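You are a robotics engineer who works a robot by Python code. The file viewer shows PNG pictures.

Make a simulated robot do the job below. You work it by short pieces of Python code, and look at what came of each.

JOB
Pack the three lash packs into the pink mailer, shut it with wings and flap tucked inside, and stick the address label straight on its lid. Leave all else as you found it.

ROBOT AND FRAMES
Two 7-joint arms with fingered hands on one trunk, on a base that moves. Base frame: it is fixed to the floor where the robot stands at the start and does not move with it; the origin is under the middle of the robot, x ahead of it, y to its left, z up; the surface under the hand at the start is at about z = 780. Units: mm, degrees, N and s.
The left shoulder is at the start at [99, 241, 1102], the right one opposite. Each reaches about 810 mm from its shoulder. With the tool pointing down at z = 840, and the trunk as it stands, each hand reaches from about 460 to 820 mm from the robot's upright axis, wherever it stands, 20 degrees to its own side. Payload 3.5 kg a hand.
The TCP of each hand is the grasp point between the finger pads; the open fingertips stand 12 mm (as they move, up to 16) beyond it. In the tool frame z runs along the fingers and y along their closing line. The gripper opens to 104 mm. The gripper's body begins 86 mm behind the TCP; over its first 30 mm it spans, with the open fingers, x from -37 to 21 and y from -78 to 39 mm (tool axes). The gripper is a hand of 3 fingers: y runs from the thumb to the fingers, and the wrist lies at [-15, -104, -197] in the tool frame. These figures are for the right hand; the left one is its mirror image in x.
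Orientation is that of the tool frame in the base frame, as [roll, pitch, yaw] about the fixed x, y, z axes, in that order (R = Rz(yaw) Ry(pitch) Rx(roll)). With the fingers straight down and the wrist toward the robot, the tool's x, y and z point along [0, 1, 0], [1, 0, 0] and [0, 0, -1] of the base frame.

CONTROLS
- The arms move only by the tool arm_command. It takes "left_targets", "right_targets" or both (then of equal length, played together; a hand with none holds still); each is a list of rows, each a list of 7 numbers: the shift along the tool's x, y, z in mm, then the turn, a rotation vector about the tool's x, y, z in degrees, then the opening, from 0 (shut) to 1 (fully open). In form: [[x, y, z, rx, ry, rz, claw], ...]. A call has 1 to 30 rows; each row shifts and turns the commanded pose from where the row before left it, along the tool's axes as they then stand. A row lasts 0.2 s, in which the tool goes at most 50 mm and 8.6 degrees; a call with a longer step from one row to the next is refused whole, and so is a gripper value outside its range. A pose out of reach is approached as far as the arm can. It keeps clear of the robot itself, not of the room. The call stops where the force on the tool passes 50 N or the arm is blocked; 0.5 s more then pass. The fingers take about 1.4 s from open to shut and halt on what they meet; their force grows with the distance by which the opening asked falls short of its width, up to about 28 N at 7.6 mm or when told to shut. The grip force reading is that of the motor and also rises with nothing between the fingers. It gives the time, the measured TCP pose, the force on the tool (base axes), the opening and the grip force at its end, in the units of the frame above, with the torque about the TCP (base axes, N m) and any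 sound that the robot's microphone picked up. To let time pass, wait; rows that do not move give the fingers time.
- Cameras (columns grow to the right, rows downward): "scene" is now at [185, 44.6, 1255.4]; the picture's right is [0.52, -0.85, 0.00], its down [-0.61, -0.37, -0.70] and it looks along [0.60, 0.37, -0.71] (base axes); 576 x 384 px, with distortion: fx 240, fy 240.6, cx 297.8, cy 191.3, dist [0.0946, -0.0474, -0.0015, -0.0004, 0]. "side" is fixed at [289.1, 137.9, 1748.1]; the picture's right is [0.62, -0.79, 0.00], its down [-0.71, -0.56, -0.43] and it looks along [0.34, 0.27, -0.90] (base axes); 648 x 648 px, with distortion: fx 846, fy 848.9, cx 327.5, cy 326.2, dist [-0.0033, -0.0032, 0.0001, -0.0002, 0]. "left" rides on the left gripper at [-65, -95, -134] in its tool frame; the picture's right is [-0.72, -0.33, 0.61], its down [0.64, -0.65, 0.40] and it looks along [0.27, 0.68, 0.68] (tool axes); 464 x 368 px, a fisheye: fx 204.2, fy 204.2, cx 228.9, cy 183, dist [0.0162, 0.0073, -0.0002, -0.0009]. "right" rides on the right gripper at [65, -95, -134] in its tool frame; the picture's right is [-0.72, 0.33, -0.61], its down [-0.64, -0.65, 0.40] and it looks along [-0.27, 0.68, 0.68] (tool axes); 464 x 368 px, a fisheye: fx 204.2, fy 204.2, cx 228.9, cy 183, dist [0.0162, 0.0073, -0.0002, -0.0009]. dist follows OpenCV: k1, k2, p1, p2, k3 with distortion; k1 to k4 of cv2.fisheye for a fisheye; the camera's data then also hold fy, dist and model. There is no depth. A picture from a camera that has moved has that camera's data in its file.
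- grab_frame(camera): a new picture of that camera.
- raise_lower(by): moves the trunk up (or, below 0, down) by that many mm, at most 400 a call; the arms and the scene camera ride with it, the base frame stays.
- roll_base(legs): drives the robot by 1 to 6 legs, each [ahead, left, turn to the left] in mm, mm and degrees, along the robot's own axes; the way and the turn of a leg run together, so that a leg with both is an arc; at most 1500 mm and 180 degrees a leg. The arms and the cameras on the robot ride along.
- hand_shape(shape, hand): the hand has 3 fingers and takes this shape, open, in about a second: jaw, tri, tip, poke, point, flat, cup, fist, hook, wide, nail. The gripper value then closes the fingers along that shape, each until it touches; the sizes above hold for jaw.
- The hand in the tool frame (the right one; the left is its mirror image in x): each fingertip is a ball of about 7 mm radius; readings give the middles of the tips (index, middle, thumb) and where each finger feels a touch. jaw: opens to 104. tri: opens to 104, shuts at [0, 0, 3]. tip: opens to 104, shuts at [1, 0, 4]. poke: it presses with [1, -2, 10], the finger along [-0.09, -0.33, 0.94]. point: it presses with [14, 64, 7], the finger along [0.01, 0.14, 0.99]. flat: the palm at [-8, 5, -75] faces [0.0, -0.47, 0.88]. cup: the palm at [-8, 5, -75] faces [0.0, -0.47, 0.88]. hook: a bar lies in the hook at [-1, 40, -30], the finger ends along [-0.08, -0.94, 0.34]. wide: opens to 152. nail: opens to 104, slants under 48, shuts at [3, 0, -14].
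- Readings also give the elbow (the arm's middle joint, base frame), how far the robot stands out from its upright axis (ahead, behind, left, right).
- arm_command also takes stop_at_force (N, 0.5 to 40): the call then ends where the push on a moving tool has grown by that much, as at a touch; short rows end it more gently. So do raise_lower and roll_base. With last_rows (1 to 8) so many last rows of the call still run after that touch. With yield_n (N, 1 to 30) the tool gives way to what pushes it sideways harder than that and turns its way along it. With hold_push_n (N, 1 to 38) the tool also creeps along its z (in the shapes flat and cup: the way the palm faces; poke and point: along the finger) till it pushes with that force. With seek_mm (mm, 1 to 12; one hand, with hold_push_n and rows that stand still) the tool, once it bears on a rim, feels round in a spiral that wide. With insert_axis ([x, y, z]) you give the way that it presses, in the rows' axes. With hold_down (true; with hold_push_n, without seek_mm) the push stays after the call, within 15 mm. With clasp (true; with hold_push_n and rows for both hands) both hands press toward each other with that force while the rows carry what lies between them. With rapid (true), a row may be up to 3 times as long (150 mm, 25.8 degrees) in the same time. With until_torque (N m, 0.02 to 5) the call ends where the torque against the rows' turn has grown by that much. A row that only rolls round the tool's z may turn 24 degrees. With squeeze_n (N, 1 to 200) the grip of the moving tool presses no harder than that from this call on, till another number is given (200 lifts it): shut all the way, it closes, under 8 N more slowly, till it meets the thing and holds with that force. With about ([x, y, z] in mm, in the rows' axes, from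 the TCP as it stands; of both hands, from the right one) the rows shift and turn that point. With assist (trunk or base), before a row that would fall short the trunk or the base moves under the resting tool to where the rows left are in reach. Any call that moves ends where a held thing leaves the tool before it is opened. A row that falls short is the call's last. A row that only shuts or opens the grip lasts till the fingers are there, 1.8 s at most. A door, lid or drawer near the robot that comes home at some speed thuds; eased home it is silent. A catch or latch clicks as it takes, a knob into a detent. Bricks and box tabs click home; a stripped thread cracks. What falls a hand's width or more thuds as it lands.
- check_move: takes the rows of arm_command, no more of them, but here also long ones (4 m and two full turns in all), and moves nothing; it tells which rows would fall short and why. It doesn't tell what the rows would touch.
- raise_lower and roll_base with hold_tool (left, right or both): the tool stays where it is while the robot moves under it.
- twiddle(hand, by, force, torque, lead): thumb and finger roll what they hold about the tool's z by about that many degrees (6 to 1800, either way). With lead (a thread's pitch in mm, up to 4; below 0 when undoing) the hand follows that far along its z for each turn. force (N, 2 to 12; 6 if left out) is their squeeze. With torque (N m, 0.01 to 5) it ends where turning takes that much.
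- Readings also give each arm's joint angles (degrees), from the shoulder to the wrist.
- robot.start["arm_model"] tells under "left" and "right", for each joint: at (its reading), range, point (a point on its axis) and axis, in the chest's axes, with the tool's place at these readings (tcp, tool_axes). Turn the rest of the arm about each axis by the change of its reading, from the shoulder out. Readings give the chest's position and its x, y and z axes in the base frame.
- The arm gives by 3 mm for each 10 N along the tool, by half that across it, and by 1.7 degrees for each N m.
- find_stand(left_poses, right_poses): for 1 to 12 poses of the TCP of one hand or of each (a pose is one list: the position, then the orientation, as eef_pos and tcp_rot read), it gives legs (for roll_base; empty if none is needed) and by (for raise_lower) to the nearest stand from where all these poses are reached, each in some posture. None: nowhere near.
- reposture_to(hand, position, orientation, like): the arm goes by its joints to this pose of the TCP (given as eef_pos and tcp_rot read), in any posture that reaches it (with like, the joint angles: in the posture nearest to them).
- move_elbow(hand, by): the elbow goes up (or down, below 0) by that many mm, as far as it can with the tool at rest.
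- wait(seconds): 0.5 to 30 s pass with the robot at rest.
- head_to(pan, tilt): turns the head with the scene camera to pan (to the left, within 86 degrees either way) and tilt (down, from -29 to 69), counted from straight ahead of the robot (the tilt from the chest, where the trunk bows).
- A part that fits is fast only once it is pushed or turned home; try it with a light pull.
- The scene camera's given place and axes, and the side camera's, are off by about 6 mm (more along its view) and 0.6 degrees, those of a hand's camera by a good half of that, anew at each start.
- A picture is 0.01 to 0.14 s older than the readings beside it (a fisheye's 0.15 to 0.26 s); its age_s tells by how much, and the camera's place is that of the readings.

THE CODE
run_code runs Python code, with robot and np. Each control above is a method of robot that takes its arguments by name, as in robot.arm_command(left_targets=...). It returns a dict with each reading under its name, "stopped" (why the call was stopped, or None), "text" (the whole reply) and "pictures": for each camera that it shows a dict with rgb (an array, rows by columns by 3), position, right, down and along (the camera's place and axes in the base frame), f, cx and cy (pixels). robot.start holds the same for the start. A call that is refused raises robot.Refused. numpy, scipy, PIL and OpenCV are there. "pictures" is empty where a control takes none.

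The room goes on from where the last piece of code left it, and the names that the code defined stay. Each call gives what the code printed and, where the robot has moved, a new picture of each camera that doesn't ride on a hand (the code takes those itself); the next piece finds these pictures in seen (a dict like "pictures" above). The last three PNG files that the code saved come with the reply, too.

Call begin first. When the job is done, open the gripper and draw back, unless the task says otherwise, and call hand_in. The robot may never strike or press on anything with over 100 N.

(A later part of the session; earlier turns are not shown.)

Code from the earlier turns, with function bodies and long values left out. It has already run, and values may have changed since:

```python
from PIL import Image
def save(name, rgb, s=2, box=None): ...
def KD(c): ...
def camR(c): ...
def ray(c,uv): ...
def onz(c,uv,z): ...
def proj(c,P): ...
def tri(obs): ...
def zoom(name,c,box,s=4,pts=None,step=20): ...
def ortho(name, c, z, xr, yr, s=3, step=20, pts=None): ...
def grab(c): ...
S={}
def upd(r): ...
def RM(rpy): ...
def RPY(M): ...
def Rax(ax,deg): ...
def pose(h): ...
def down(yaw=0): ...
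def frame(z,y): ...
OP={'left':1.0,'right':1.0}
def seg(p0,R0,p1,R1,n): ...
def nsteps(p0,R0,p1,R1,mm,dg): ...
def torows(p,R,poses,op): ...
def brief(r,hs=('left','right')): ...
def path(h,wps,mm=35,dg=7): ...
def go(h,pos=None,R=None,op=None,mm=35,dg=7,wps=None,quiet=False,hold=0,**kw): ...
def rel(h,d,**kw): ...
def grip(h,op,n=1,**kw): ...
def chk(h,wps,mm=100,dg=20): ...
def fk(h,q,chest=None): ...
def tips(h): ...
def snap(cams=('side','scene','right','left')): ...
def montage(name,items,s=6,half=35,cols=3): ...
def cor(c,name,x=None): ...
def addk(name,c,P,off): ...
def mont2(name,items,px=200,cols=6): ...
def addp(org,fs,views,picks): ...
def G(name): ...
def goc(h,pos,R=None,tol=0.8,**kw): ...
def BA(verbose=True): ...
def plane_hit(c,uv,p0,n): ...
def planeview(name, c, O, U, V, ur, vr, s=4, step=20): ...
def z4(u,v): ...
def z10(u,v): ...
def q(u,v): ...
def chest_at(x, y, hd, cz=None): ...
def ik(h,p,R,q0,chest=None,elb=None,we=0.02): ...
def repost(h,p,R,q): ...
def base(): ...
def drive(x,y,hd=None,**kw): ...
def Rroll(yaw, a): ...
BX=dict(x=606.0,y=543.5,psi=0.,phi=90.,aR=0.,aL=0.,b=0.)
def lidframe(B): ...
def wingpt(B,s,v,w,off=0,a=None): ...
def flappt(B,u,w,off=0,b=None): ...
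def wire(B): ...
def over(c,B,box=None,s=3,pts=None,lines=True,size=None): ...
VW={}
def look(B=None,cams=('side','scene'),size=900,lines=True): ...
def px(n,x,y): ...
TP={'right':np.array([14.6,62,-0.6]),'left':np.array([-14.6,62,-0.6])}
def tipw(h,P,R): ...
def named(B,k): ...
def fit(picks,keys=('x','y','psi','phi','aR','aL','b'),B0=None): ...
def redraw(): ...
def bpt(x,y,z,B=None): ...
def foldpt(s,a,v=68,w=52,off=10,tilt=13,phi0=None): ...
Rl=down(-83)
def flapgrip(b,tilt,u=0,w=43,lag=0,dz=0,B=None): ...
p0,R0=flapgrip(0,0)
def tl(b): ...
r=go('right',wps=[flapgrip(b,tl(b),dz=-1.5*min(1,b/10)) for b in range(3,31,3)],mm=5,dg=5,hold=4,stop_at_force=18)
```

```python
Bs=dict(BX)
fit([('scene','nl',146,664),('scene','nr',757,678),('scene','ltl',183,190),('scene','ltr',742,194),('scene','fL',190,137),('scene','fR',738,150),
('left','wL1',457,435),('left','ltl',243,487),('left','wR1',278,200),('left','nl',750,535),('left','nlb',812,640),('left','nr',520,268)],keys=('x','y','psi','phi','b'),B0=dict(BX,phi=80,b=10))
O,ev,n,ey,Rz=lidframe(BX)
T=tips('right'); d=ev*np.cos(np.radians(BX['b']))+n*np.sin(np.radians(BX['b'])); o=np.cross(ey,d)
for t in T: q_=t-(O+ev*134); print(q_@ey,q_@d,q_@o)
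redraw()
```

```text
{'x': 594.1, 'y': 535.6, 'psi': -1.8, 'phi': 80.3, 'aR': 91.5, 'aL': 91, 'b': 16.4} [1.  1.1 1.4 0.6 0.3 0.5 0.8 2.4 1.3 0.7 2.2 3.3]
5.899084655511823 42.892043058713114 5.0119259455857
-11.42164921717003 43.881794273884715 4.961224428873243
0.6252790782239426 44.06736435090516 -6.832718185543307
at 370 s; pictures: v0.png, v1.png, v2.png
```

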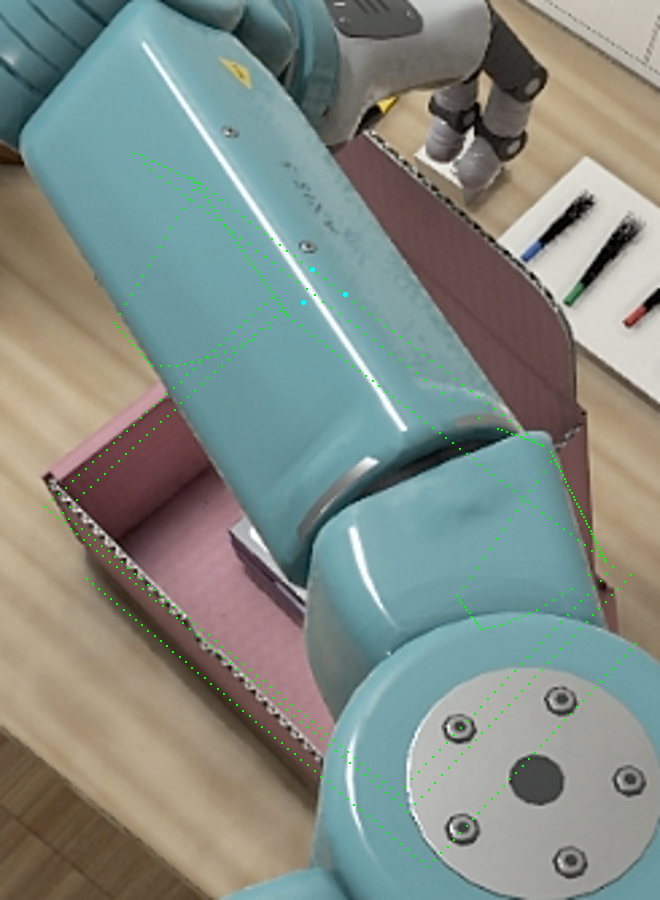

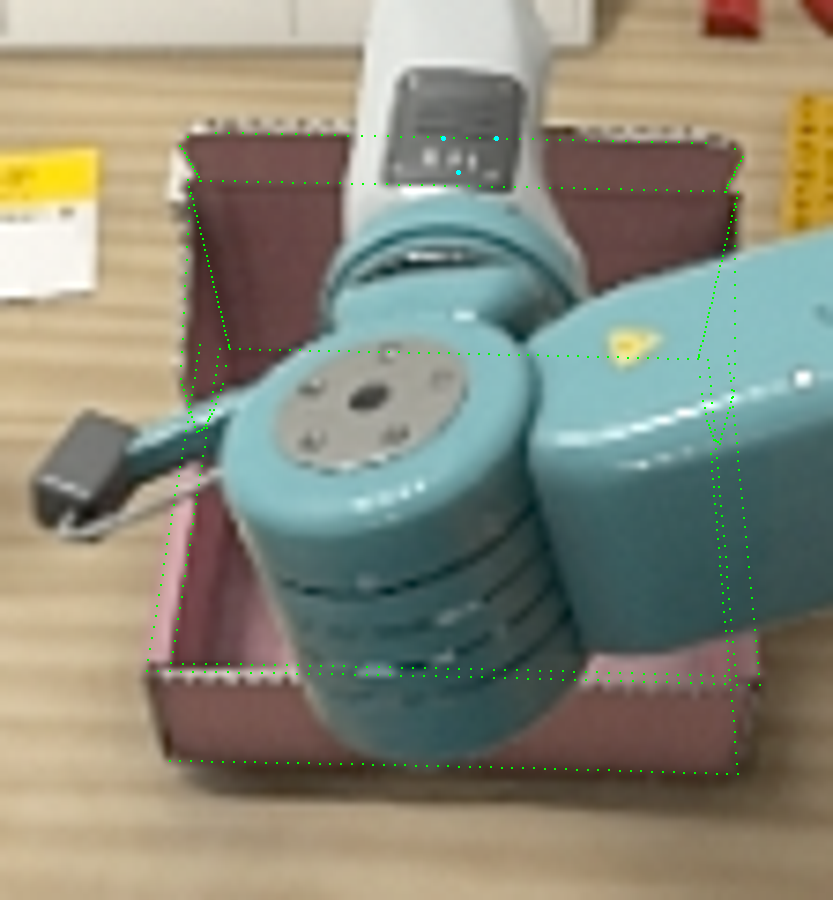

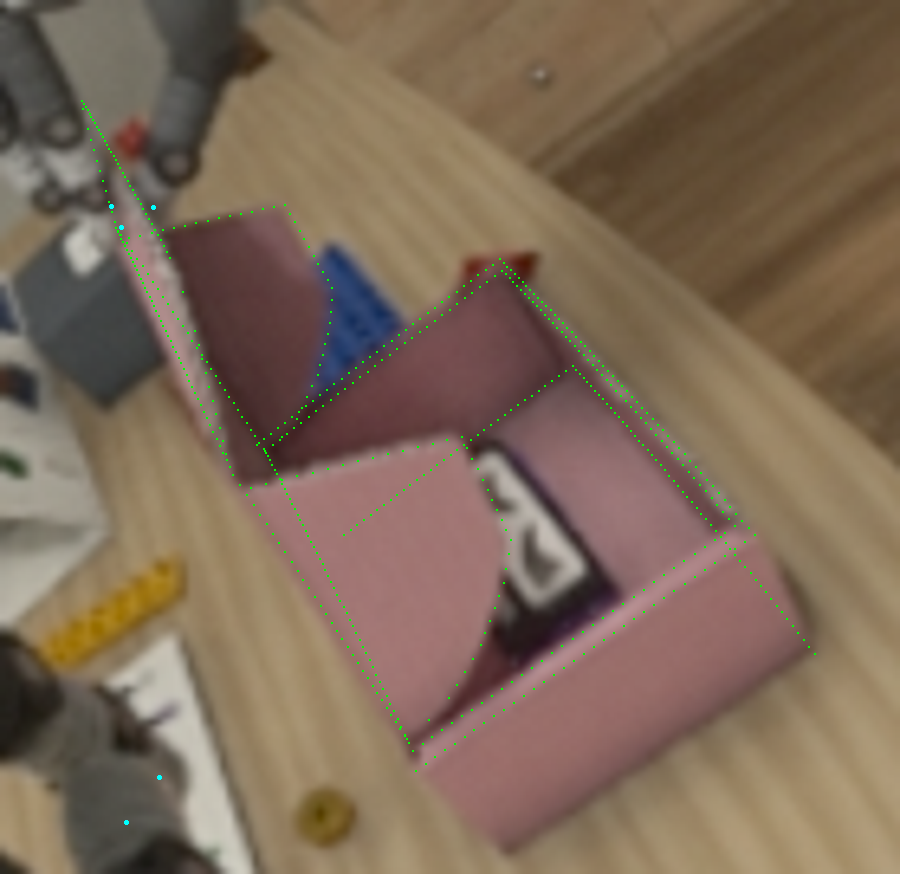

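```python
def flapgrip2(b,phi,u=-1,w=43.5,lag=0,dz=0):
    B=dict(BX,phi=phi); P=flappt(B,u,w,0,b); ang=b+90-phi-lag
    R=Rax([0,0,1],B['psi'])@Rax([0,1,0],-ang)@down(0)
    return P-R@np.array([0,-4,3.])+np.array([0,0,dz]),R
print(flapgrip2(16.4,80.3,lag=-9)[0],pose('right')[0])
W=[flapgrip2(b,81+0.04*(b-16),lag=np.interp(b,[16,40],[-9,0])) for b in range(20,56,5)]
r=go('right',wps=W,mm=4,dg=4,hold=4,stop_at_force=12)
print(S['right_fingertips'])
VW.pop('side',None)
look(dict(BX,phi=82.5,b=55),cams=('scene','left'))
```

```text
[ 553.9  535.9 1029.4] [ 553.3  537.6 1028.9]
t=373.1 stop=None
 right p=[536.8, 539.2, 1009.4] rpy=[117.5, 0.0, 88.6] F=[-1.8, -1.1, 8.2] T=[-0.03, -0.04, 0.0] gap=0.0 gf=15.0
   q=[59.3, 9.3, -113.0, 95.1, -44.0, -104.1, 109.3] elbow=[335.7, 277.5, 1125.5]
   left_mean force: [-0.07, -0.11, 0.18]
   right_mean force: [-2.38, -0.96, 8.22]
   right_touch: [[5.5, -1.3, 3.7], [-12.1, -0.9, 2.3], [0.0, -4.5, 2.8]]
   right joints allow a turn about the tool's z of: [90.0, -300.0]
   err [-0.6  2.8 -2. ] 0.4 deg
[[5.2, 2.8, 4.7], [-12.3, 2.8, 3.0], [-0.7, -8.6, 1.5]]
at 373 s; pictures: scene, side, v0.png, v1.png
```

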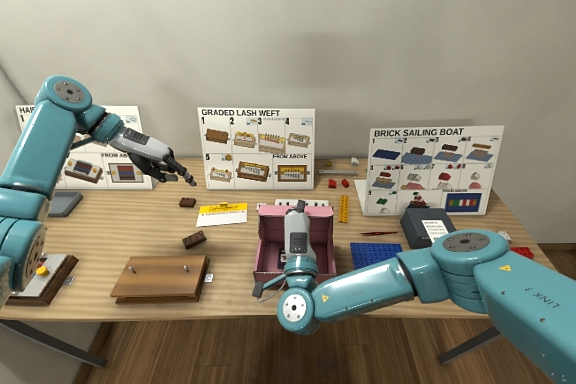

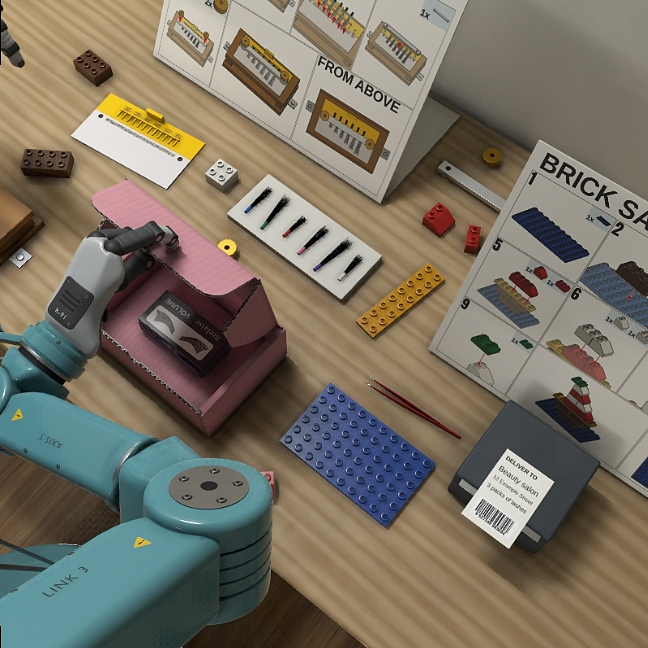

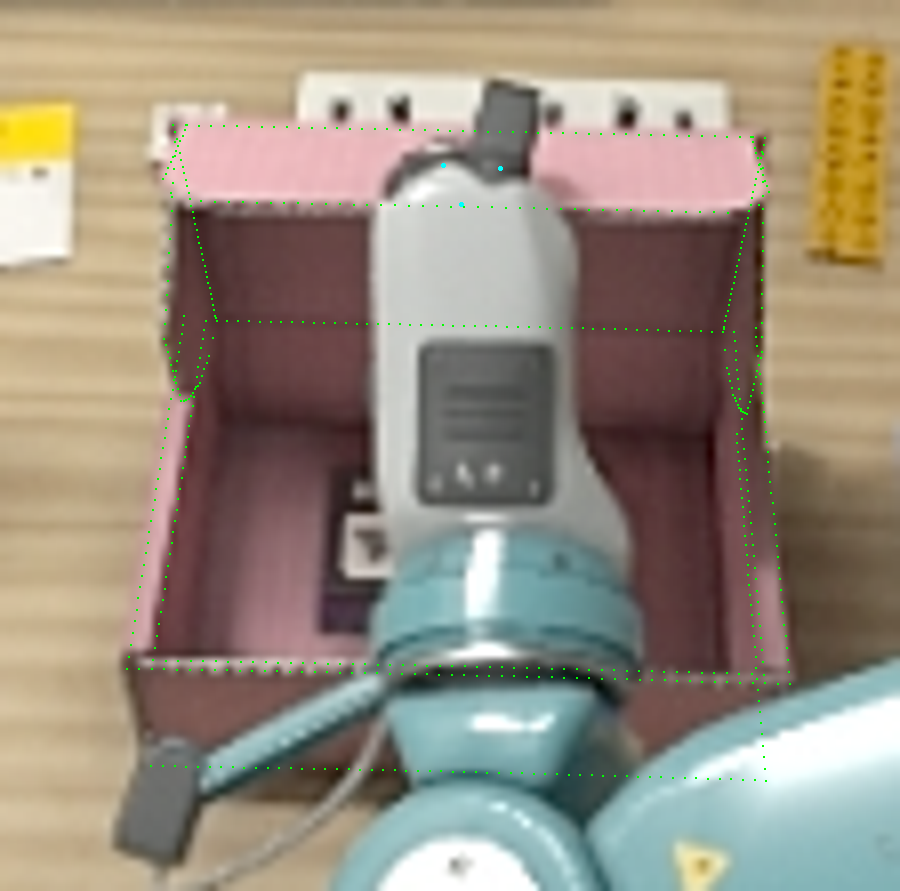

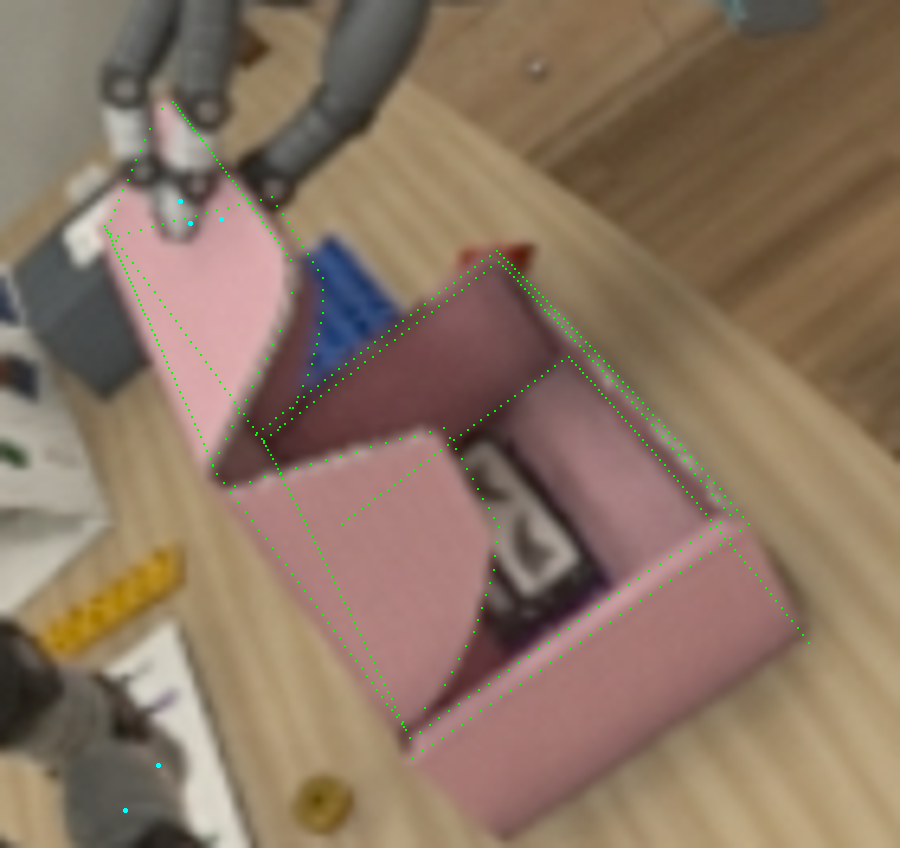

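```python
BX['x']=595.5
lagf=lambda b: np.interp(b,[55,110],[0,25])
chk('right',[flapgrip2(b,83,lag=lagf(b)) for b in (70,85,105)])
r=go('right',wps=[flapgrip2(b,82.5,lag=lagf(b)) for b in range(60,86,5)],mm=4,dg=4,hold=4,stop_at_force=8)
if not r['stopped']: r=go('right',wps=[flapgrip2(b,83,lag=lagf(b)) for b in range(90,106,5)],mm=4,dg=4,hold=4,stop_at_force=8)
print(S['right_fingertips'])
look(dict(BX,phi=83,b=105),cams=('side','left'))
```

```text
every row is in reach
right fingertips at the last pose, as now bent (base frame): [[542.0, 541.0, 974.0], [540.0, 524.0, 974.0], [540.0, 536.0, 962.0]]
t=375.3 stop=None
 right p=[532.1, 536.9, 988.8] rpy=[100.9, -0.3, 88.2] F=[-0.6, -0.2, 6.2] T=[-0.03, -0.12, 0.06] gap=0.0 gf=15.7
   q=[47.0, 5.8, -109.8, 74.3, -67.3, -103.2, 116.4] elbow=[293.1, 295.6, 1078.4]
   left_mean force: [-0.35, 0.04, -0.03]
   right_mean force: [-1.39, 1.22, 6.25]
   right_touch: [[4.9, -0.4, 5.7], [-10.1, -1.2, 4.4], [-0.5, -5.2, 0.6]]
   right joints allow a turn about the tool's z of: [70.0, -260.0]
   err [-0.3  0.3 -0.2] 0.4 deg
t=377.1 stop=None
 right p=[536.7, 536.0, 975.0] rpy=[90.4, 0.2, 88.2] F=[-2.8, -1.7, 8.5] T=[-0.04, -0.28, -0.04] gap=0.0 gf=15.0
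   q=[40.4, -0.7, -105.9, 52.5, -79.2, -103.3, 127.1] elbow=[268.9, 329.0, 1058.5]
   left_mean force: [0.08, -0.15, -0.1]
   right_mean force: [-1.92, -1.23, 8.49]
   right_touch: [[5.1, -1.0, 6.0], [-9.8, -1.1, 7.0], [0.5, -6.5, -1.0]]
   right joints allow a turn about the tool's z of: [20.0, -260.0]
   err [ 0.8 -0.5  0.8] 0.4 deg
[[5.2, 2.8, 4.7], [-10.1, 2.4, 2.3], [0.5, -10.8, 3.8]]
at 377 s; pictures: scene, side, v0.png, v1.png
```

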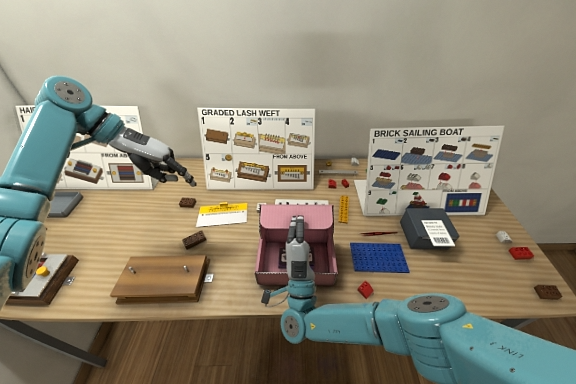

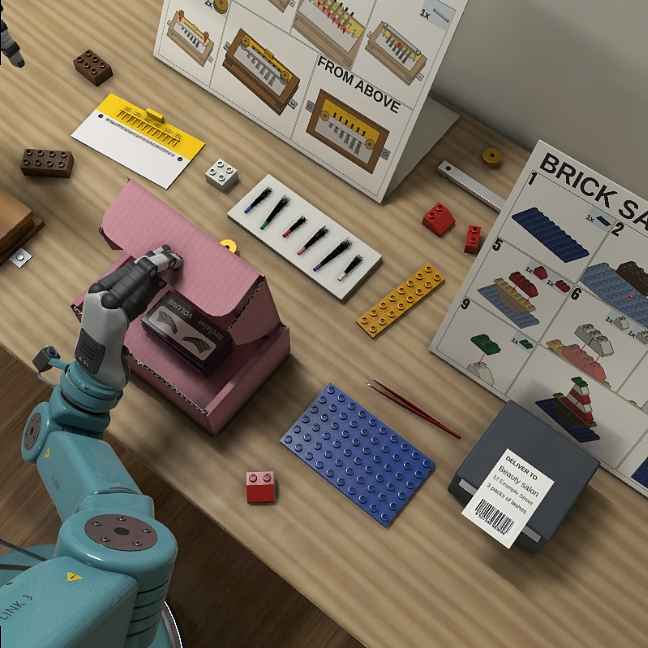

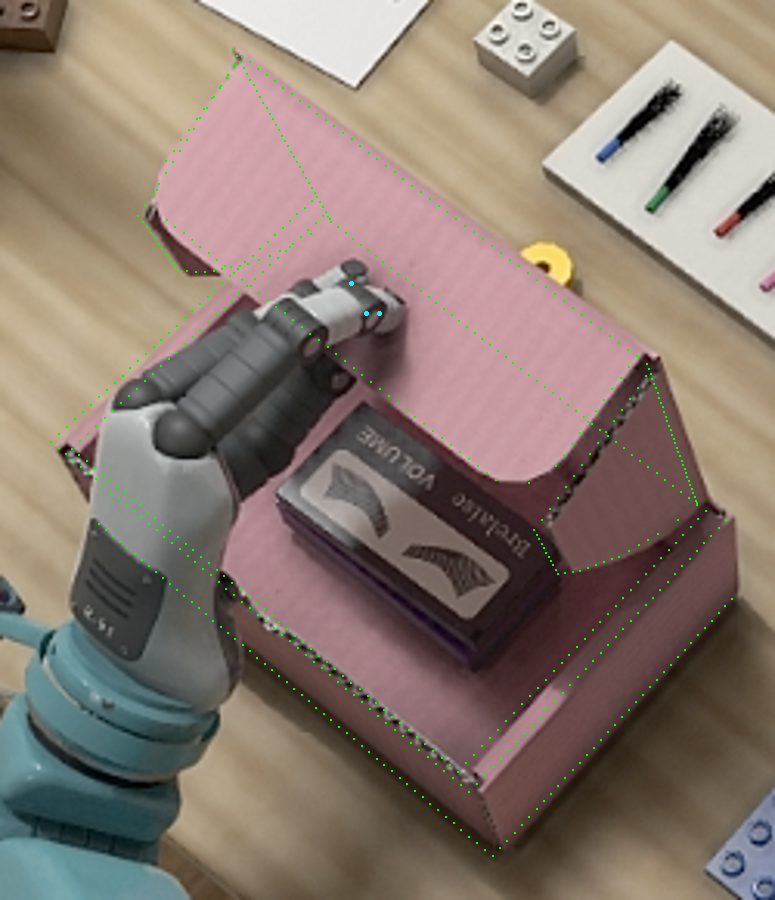

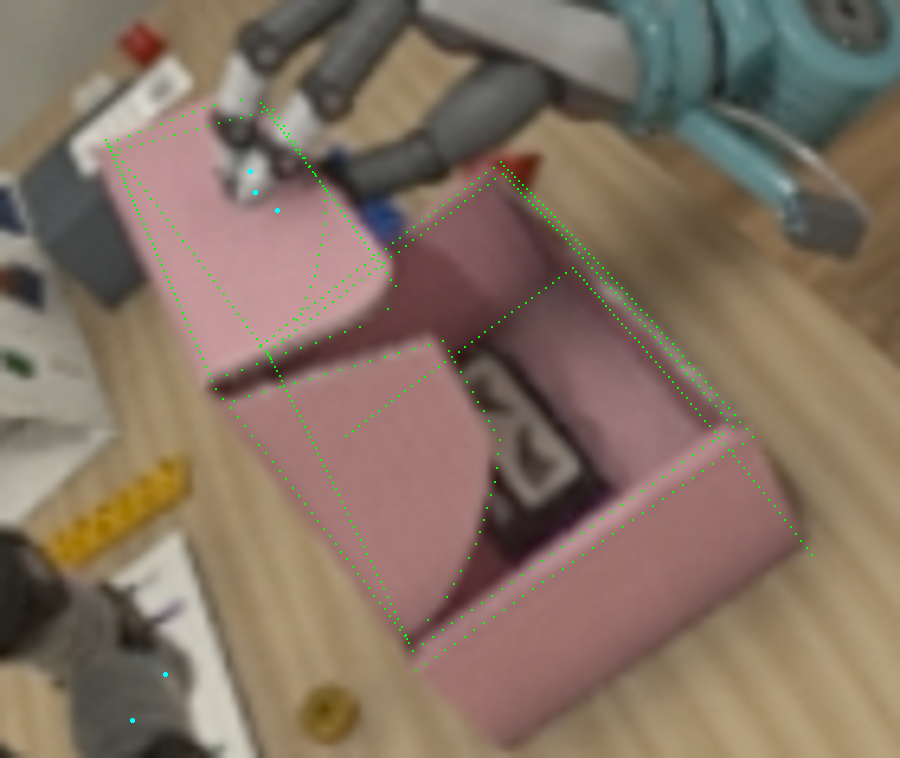

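```python
r=go('right',wps=[flapgrip2(b,np.interp(b,[68,105],[89,83]),lag=lagf(b)) for b in (95,85,75,68)],mm=5,dg=5,hold=4,stop_at_force=12)
r=grip('right',0.3)
p,R=pose('right')
r=go('right',p-R[:,2]*55,R,mm=10)
look(dict(BX,phi=89,b=66),cams=('side','scene','left'))
```

```text
t=380.1 stop=None
 right p=[552.5, 536.3, 1004.2] rpy=[117.5, 0.2, 87.9] F=[0.5, -0.1, 0.7] T=[0.01, -0.02, 0.05] gap=0.0 gf=15.2
   q=[42.5, 12.6, -91.2, 91.9, -60.8, -87.5, 99.5] elbow=[279.6, 262.0, 1068.2]
   left_mean force: [-0.18, 0.3, 0.05]
   right_mean force: [-0.32, -0.5, 1.42]
   right_touch: [[5.0, -3.2, 5.3], [-9.9, -2.7, 4.3], [0.0, -6.1, 1.5]]
   right joints allow a turn about the tool's z of: [70.0, -310.0]
   err [ 0.8  0.3 -3.8] 0.7 deg
t=381.5 stop=None
 right p=[552.3, 536.5, 1002.9] rpy=[117.6, 0.1, 87.9] F=[0.3, 0.3, 0.3] T=[0.0, 0.0, -0.01] gap=31.5 gf=0.0
   q=[42.4, 12.6, -91.1, 91.7, -60.7, -87.4, 99.6] elbow=[279.6, 262.0, 1068.2]
   left_mean force: [0.36, -0.09, 0.13]
   right_mean force: [-0.26, 0.22, 0.84]
   right joints allow a turn about the tool's z of: [70.0, -310.0]
t=383.1 stop=None
 right p=[504.3, 539.1, 1031.2] rpy=[117.6, 0.1, 88.0] F=[-0.2, 0.0, 0.3] T=[-0.02, -0.02, 0.0] gap=31.1 gf=0.1
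   q=[40.5, 14.1, -93.1, 103.5, -63.0, -94.1, 91.5] elbow=[274.9, 255.5, 1062.9]
   right joints allow a turn about the tool's z of: [60.0, -270.0]
   err [0.7 0.8 2.8] 0.1 deg
at 383 s; pictures: scene, side, v0.png, v1.png, v2.png
```

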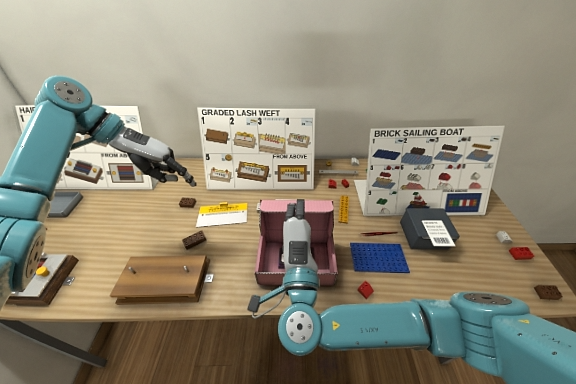

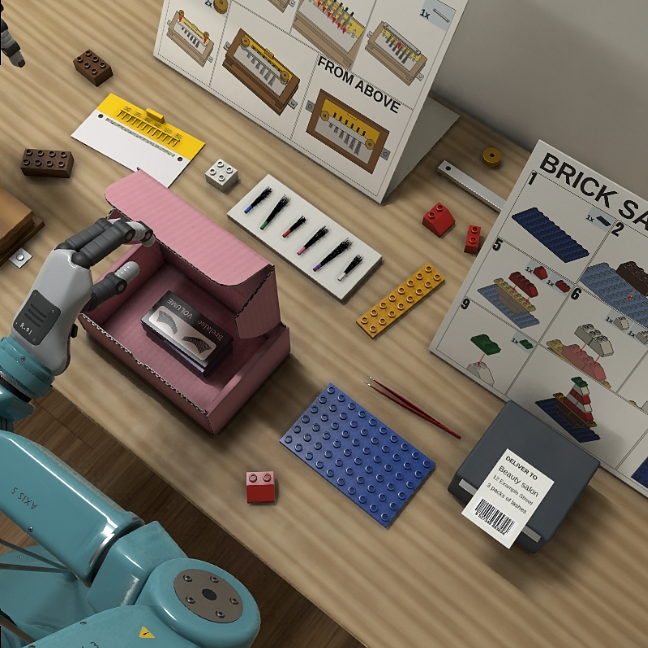

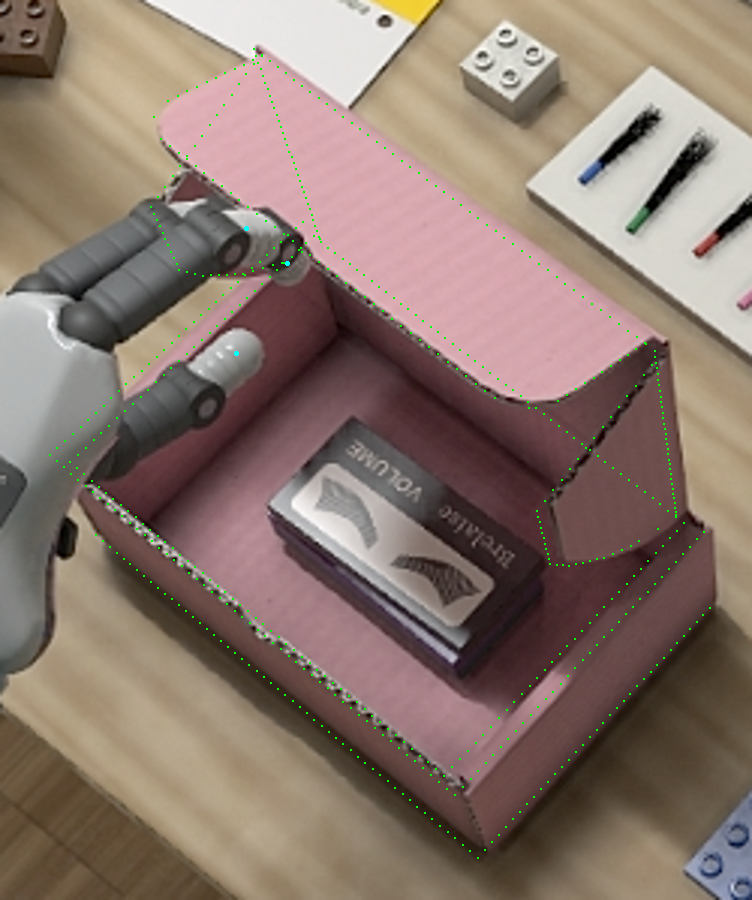

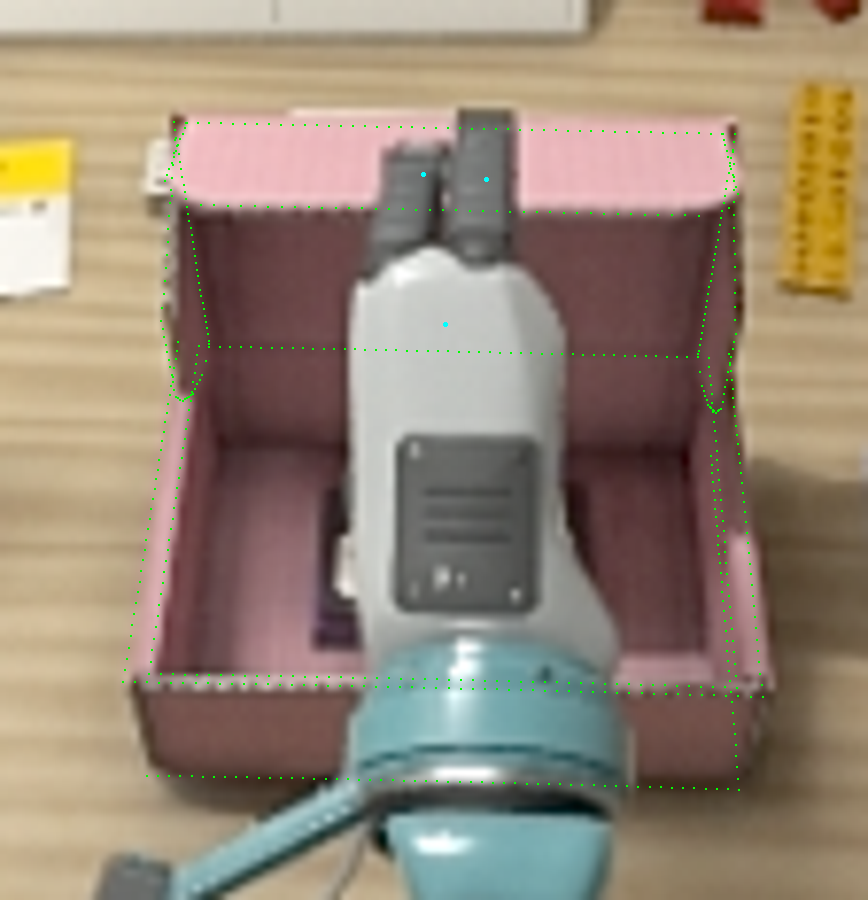

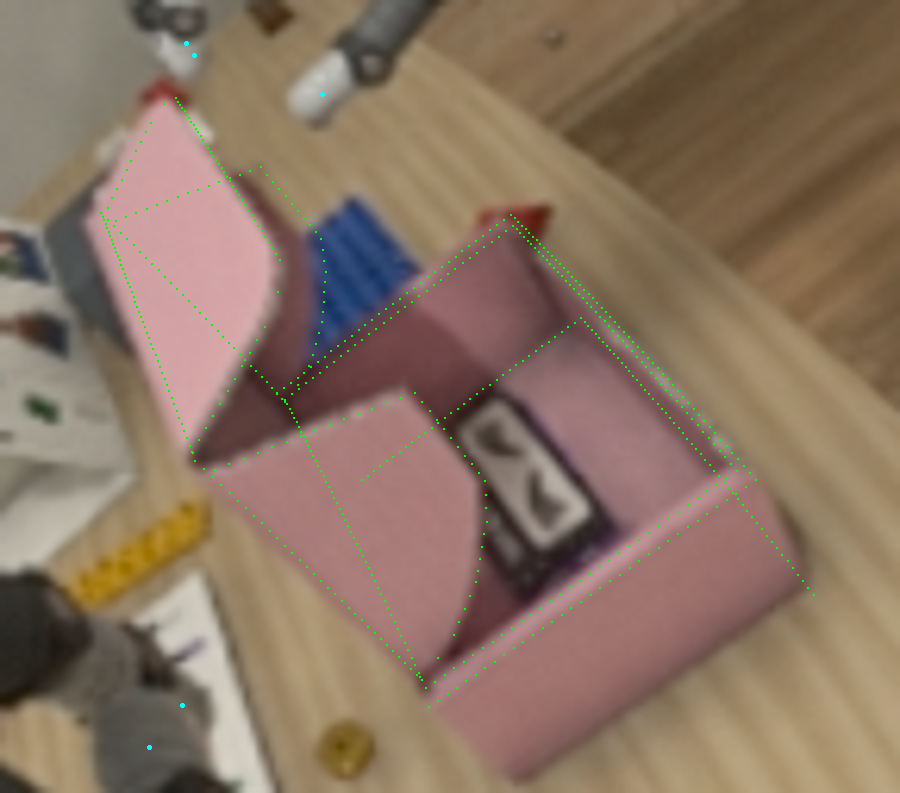

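```python
Rq=Rax([0,1,0],-20)@down(0)
r=go('right',wps=[((470,530,1080),Rax([0,1,0],-40)@down(0)),((440,500,1140),Rq)],mm=20,quiet=True)
r=upd(robot.hand_shape(shape='point',hand='right')); OP['right']=1.0
r=go('left',(560,850,1050),down(-90),mm=20,quiet=True)
r=drive(100,540,0)
r=upd(robot.raise_lower(by=-50)); brief(r); print(S['chest position'])
look(dict(BX,x=597,y=533,psi=-1,phi=89.5,b=67),cams=('side','left'))
```

```text
base [106.6 538.8   0.3] None [564.0, 240.0, 484.0, 357.0]
t=390.3 stop=None
 left p=[609.8, 851.0, 1000.6] rpy=[-179.8, 0.1, 0.7] F=[0.0, -0.6, 0.6] T=[0.02, -0.03, -0.01] gap=0.0 gf=0.1
   q=[53.2, 36.2, -17.7, 71.7, 79.4, -106.1, -73.1] elbow=[358.5, 948.2, 1110.5]
 right p=[533.3, 532.0, 1010.8] rpy=[136.1, 0.3, 90.2] F=[0.7, -0.3, 0.2] T=[-0.03, 0.0, 0.0] gap=0.0 gf=0.1
   q=[24.0, 11.4, -68.8, 123.7, -52.5, -85.4, 60.5] elbow=[262.9, 266.0, 972.8]
[136.9, 537.2, 1257.5]
at 390 s; pictures: scene, side, v0.png, v1.png
```

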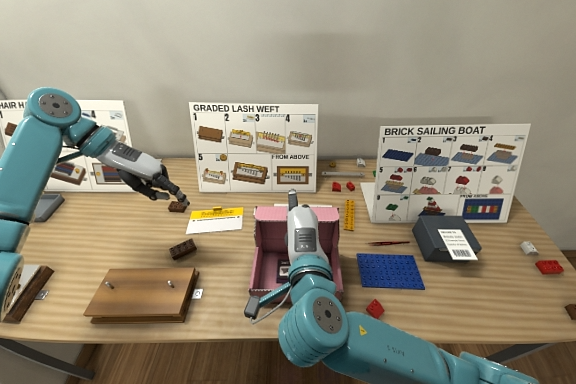

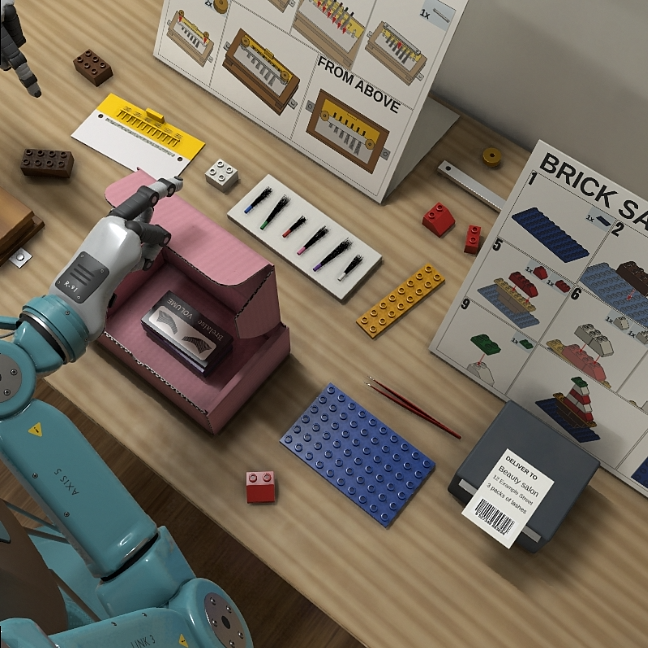

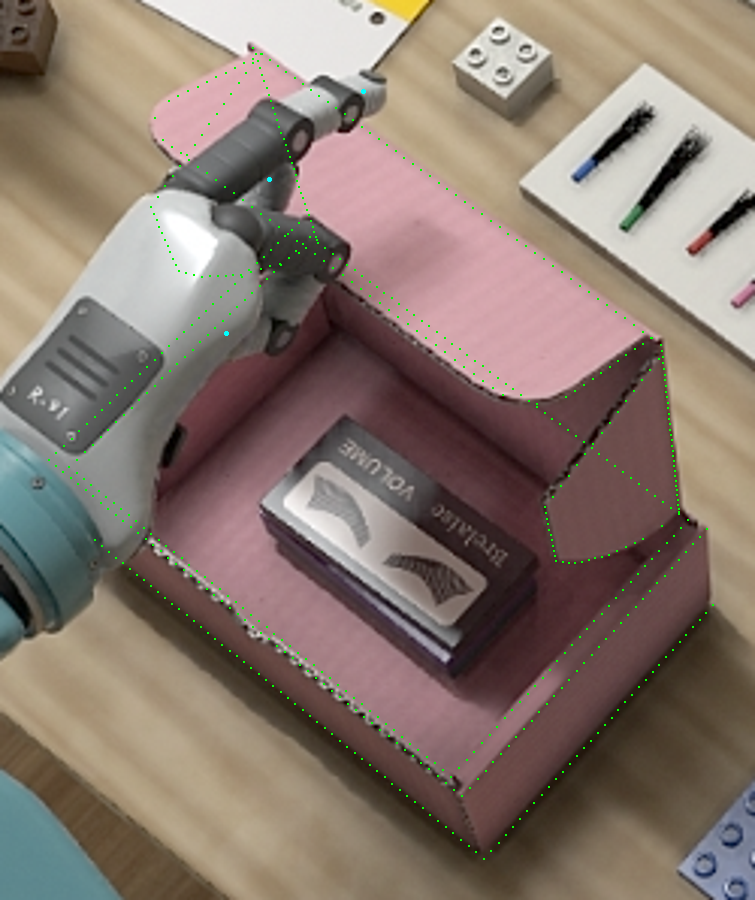

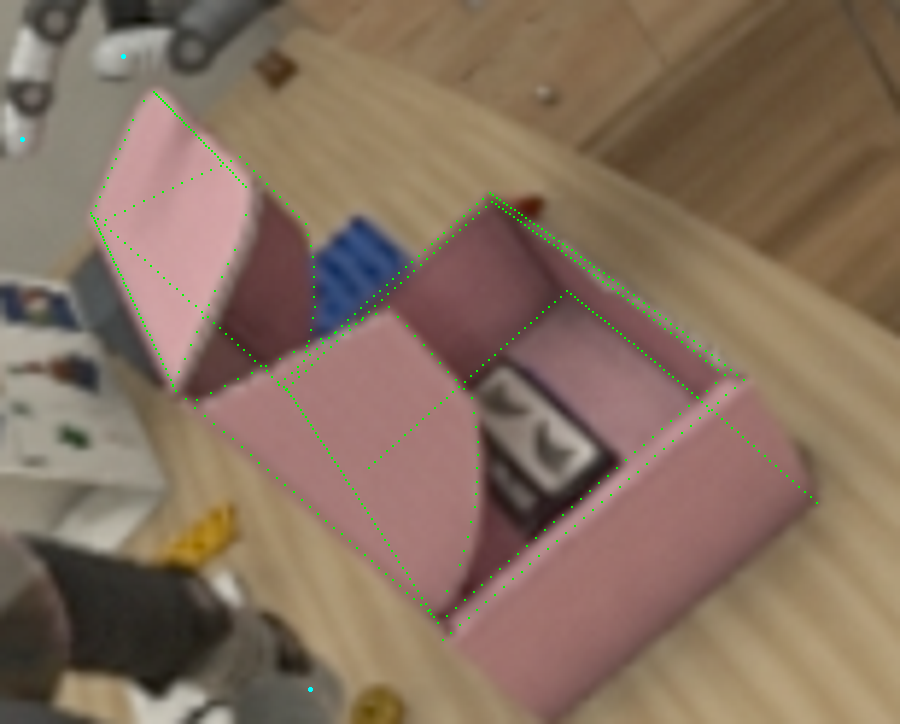

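```python
_go=go
def go(h,pos=None,R=None,quiet=False,**kw):
    tgt=(kw.get('wps') or [(pos,R)])[-1][0]
    r=_go(h,pos,R,quiet=quiet,**kw)
    if quiet and (r['stopped'] or (tgt is not None and np.linalg.norm(pose(h)[0]-np.array(tgt))>6)): print('!!! short/stop',r['stopped']); brief(r,(h,))
    return r
BX.update(x=597,y=533,psi=-1,phi=89.5,b=67,aR=90.5,aL=90.5)
Rq=Rax([0,0,1],25)@Rax([0,1,0],-25)@down(0)
def fpush(b,phi=None,u=55,w=48,off=10.5): return flappt(dict(BX,phi=phi or BX['phi']),u,w,off,b)
p,R=pose('right')
chk('right',[(p+np.array([-15,0,15]),R),tipw('right',fpush(67)+np.array([0,0,35]),Rq)]+[tipw('right',fpush(b),Rq) for b in (67,90,120,147)])
Rl=down(-100)
def back(u,v,off): 
    O,ev,n,ey,Rz=lidframe(BX); return O+ey*u+ev*v-n*off
chk('left',[tipw('left',back(170,110,30),Rl),tipw('left',back(75,88,25),Rl),tipw('left',back(75,88,10),Rl)])
```

```text
right hand would fall short: row 1, 2 (row 1: the arm would meet the robot's body; short by 21.0 mm and 0.0 degrees; another posture of the arm reaches the last pose; with assist the robot looks for a place from which the rows are in reach)
right fingertips at the last pose, as now bent (base frame): [[563.0, 587.0, 952.0], [494.0, 528.0, 975.0], [526.0, 573.0, 963.0]]
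every row is in reach
left fingertips at the last pose, as now bent (base frame): [[607.0, 607.0, 941.0], [643.0, 672.0, 998.0], [609.0, 639.0, 968.0]]
at 390 s; pictures: scene, side
```

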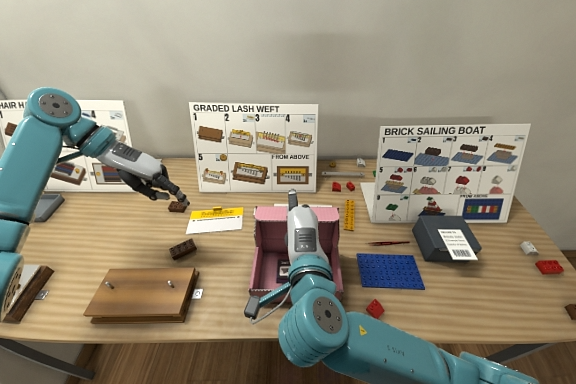

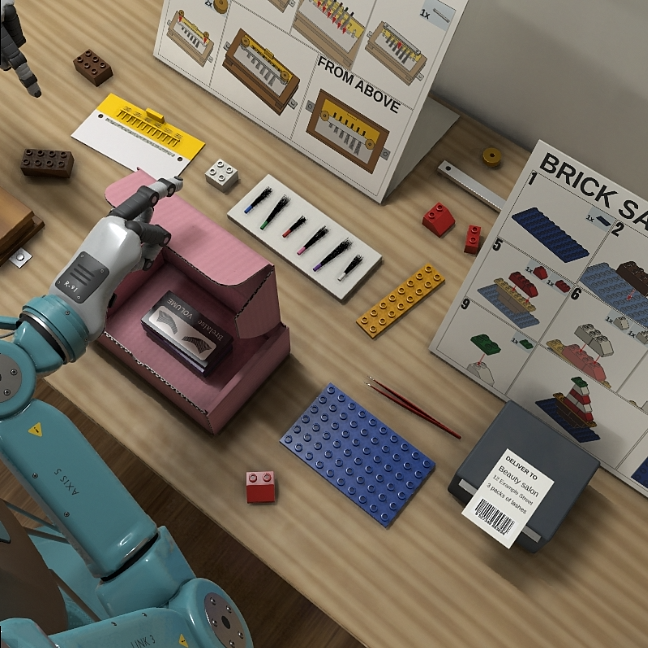

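```python
Rq=Rax([0,0,1],50)@Rax([0,1,0],-15)@down(0)
W=[(p+np.array([8,-10,20]),R),tipw('right',(600,540,1075),Rax([0,0,1],25)@Rax([0,1,0],-25)@down(0)),tipw('right',fpush(67)+np.array([0,0,35]),Rq)]
chk('right',W+[tipw('right',fpush(b),Rq) for b in (67,90,120,147)],mm=50,dg=10)
print(Rq@(np.array([17.3,31.4,-27.3])-TP['right']),Rq@(np.array([-15,-104,-197])-TP['right']),Rq@(np.array([70,-108,-147])-TP['right']))
```

```text
every row is in reach
right fingertips at the last pose, as now bent (base frame): [[563.0, 587.0, 951.0], [529.0, 509.0, 989.0], [537.0, 560.0, 969.0]]
[-25.5 -26.2  17.9] [-113.1 -180.8  146.7] [-172.3 -119.2   97.4]
at 390 s; pictures: scene, side
```

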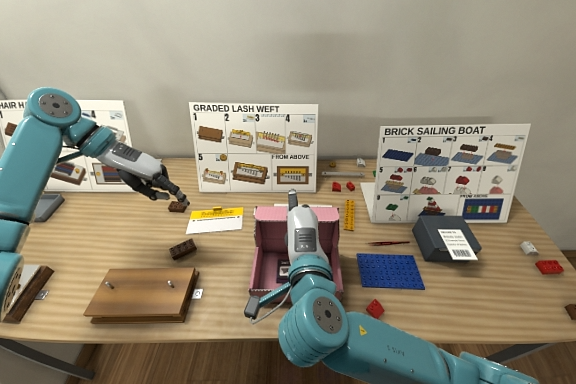

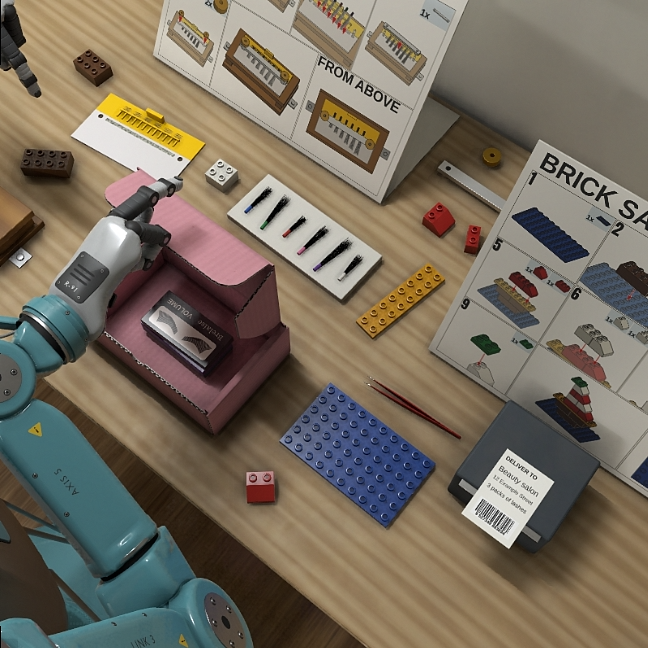

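```python
r=go('right',wps=W,mm=12,dg=4)
r=go('left',wps=[tipw('left',back(170,110,30),Rl),tipw('left',back(72,88,25),Rl)],mm=15)
r=goc('left',*tipw('left',back(72,88,12),Rl),mm=4)
print(tips('left')[0],back(72,88,12))
look(cams=('side','left'))
```

```text
t=394.2 stop=None
 right p=[531.8, 532.3, 1033.3] rpy=[165.1, -0.3, 140.0] F=[-0.1, 0.2, 0.2] T=[-0.01, -0.01, 0.0] gap=0.0 gf=0.0
   q=[45.2, 26.0, -47.2, 126.6, 39.3, -75.5, 19.9] elbow=[351.8, 181.3, 1054.0]
   right joints allow a turn about the tool's z of: [60.0, -210.0]
   err [ 2.5 -1.3 -0.6] 0.3 deg
t=397.6 stop=None
 left p=[647.9, 661.7, 942.2] rpy=[179.9, 0.3, -9.7] F=[-0.1, 0.3, 0.5] T=[-0.02, -0.01, -0.02] gap=0.0 gf=0.1
   q=[60.3, 13.5, -32.9, 56.9, 71.5, -94.8, -75.5] elbow=[411.5, 833.4, 1104.2]
   left joints allow a turn about the tool's z of: [30.0, -150.0]
   err [ 0.3 -1.4  1.1] 0.4 deg
t=399.2 stop=None
 left p=[635.9, 664.4, 941.2] rpy=[180.0, 0.2, -10.2] F=[-0.8, -0.6, -0.6] T=[-0.01, -0.02, -0.01] gap=0.0 gf=0.3
   q=[57.8, 15.1, -32.5, 62.3, 71.9, -95.5, -73.5] elbow=[404.8, 843.5, 1092.7]
   left joints allow a turn about the tool's z of: [40.0, -150.0]
[610.5 604.2 941.5] [609.5 604.8 941.6]
at 399 s; pictures: scene, side, v0.png, v1.png
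```

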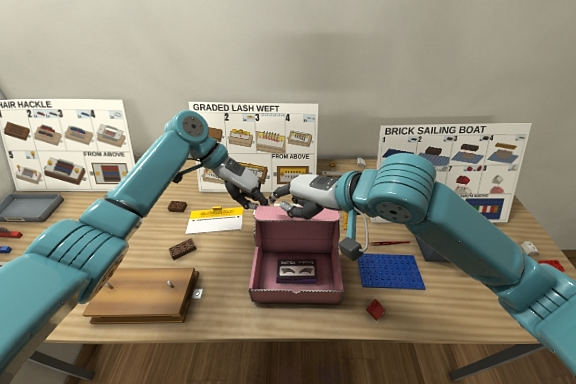

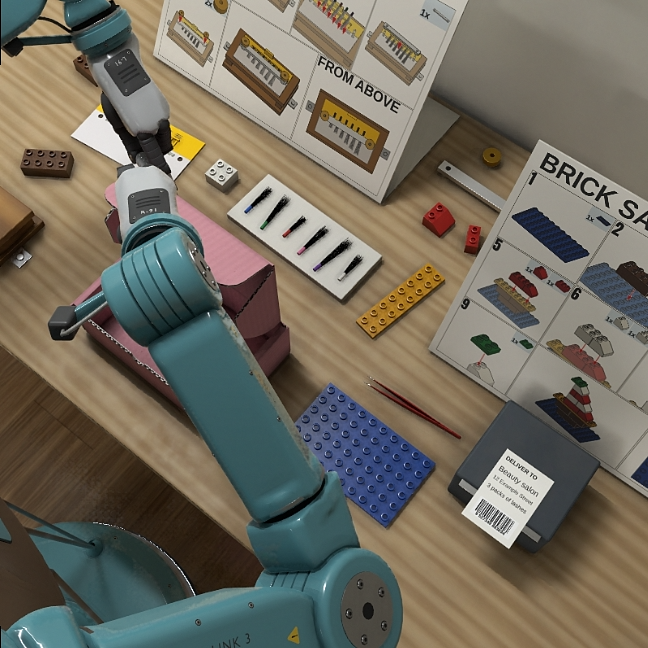

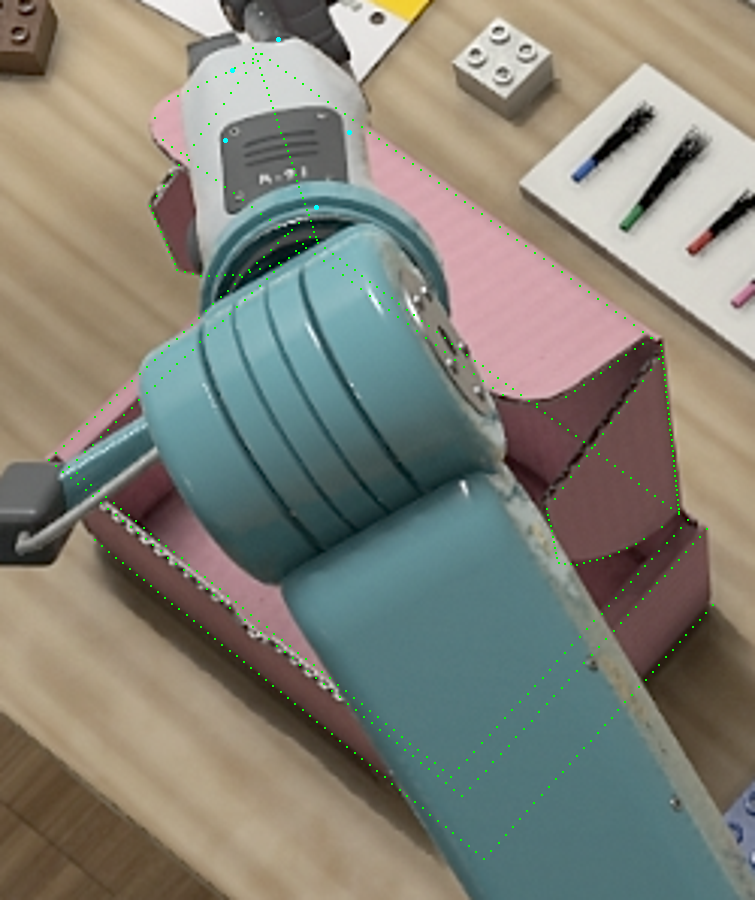

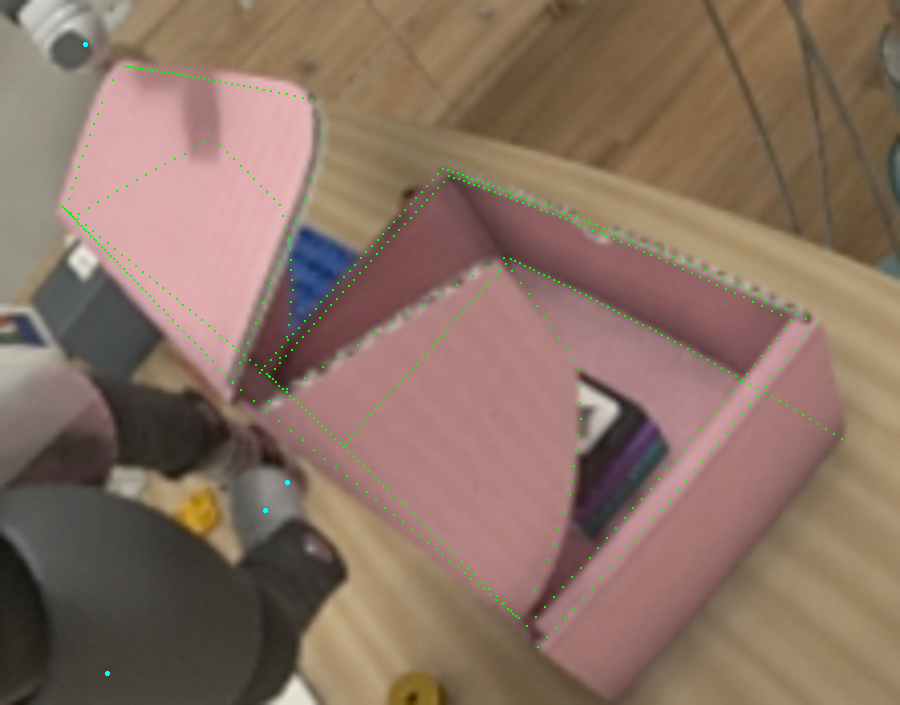

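```python
phf=lambda b: float(np.interp(b,[67,90,110,130],[89.5,85,86,90.5]))
r=goc('right',*tipw('right',fpush(62),Rq),mm=6)
r=go('right',wps=[tipw('right',fpush(b,phf(b)),Rq) for b in range(68,119,5)],mm=5,hold=4,stop_at_force=9)
VW.clear(); look(dict(BX,b=118,phi=phf(118)),cams=('scene','left'))
```

```text
t=401.3 stop=None
 right p=[532.9, 533.2, 1002.4] rpy=[165.2, -0.4, 140.0] F=[0.6, -0.4, -0.4] T=[-0.02, -0.01, -0.02] gap=0.0 gf=0.0
   q=[42.5, 27.3, -49.6, 124.5, 36.6, -70.4, 19.0] elbow=[340.4, 178.5, 1044.8]
   right joints allow a turn about the tool's z of: [70.0, -210.0]
t=405.6 stop=None
 right p=[517.2, 534.0, 956.5] rpy=[164.2, -0.1, 140.1] F=[-1.3, 0.4, 4.7] T=[0.25, -0.18, 0.08] gap=95.8 gf=0.1
   q=[35.3, 29.0, -52.3, 124.0, 30.0, -63.1, 17.9] elbow=[313.0, 175.0, 1025.0]
   left_mean force: [-0.1, 0.23, -0.31]
   right_mean force: [-1.21, -0.32, 4.05]
   right_touch: [[10.2, 67.7, 5.2], None, None]
   right joints allow a turn about the tool's z of: [80.0, -220.0]
   err [-1.6  0.2  0.8] 0.8 deg
at 406 s; pictures: scene, side, v0.png, v1.png
```

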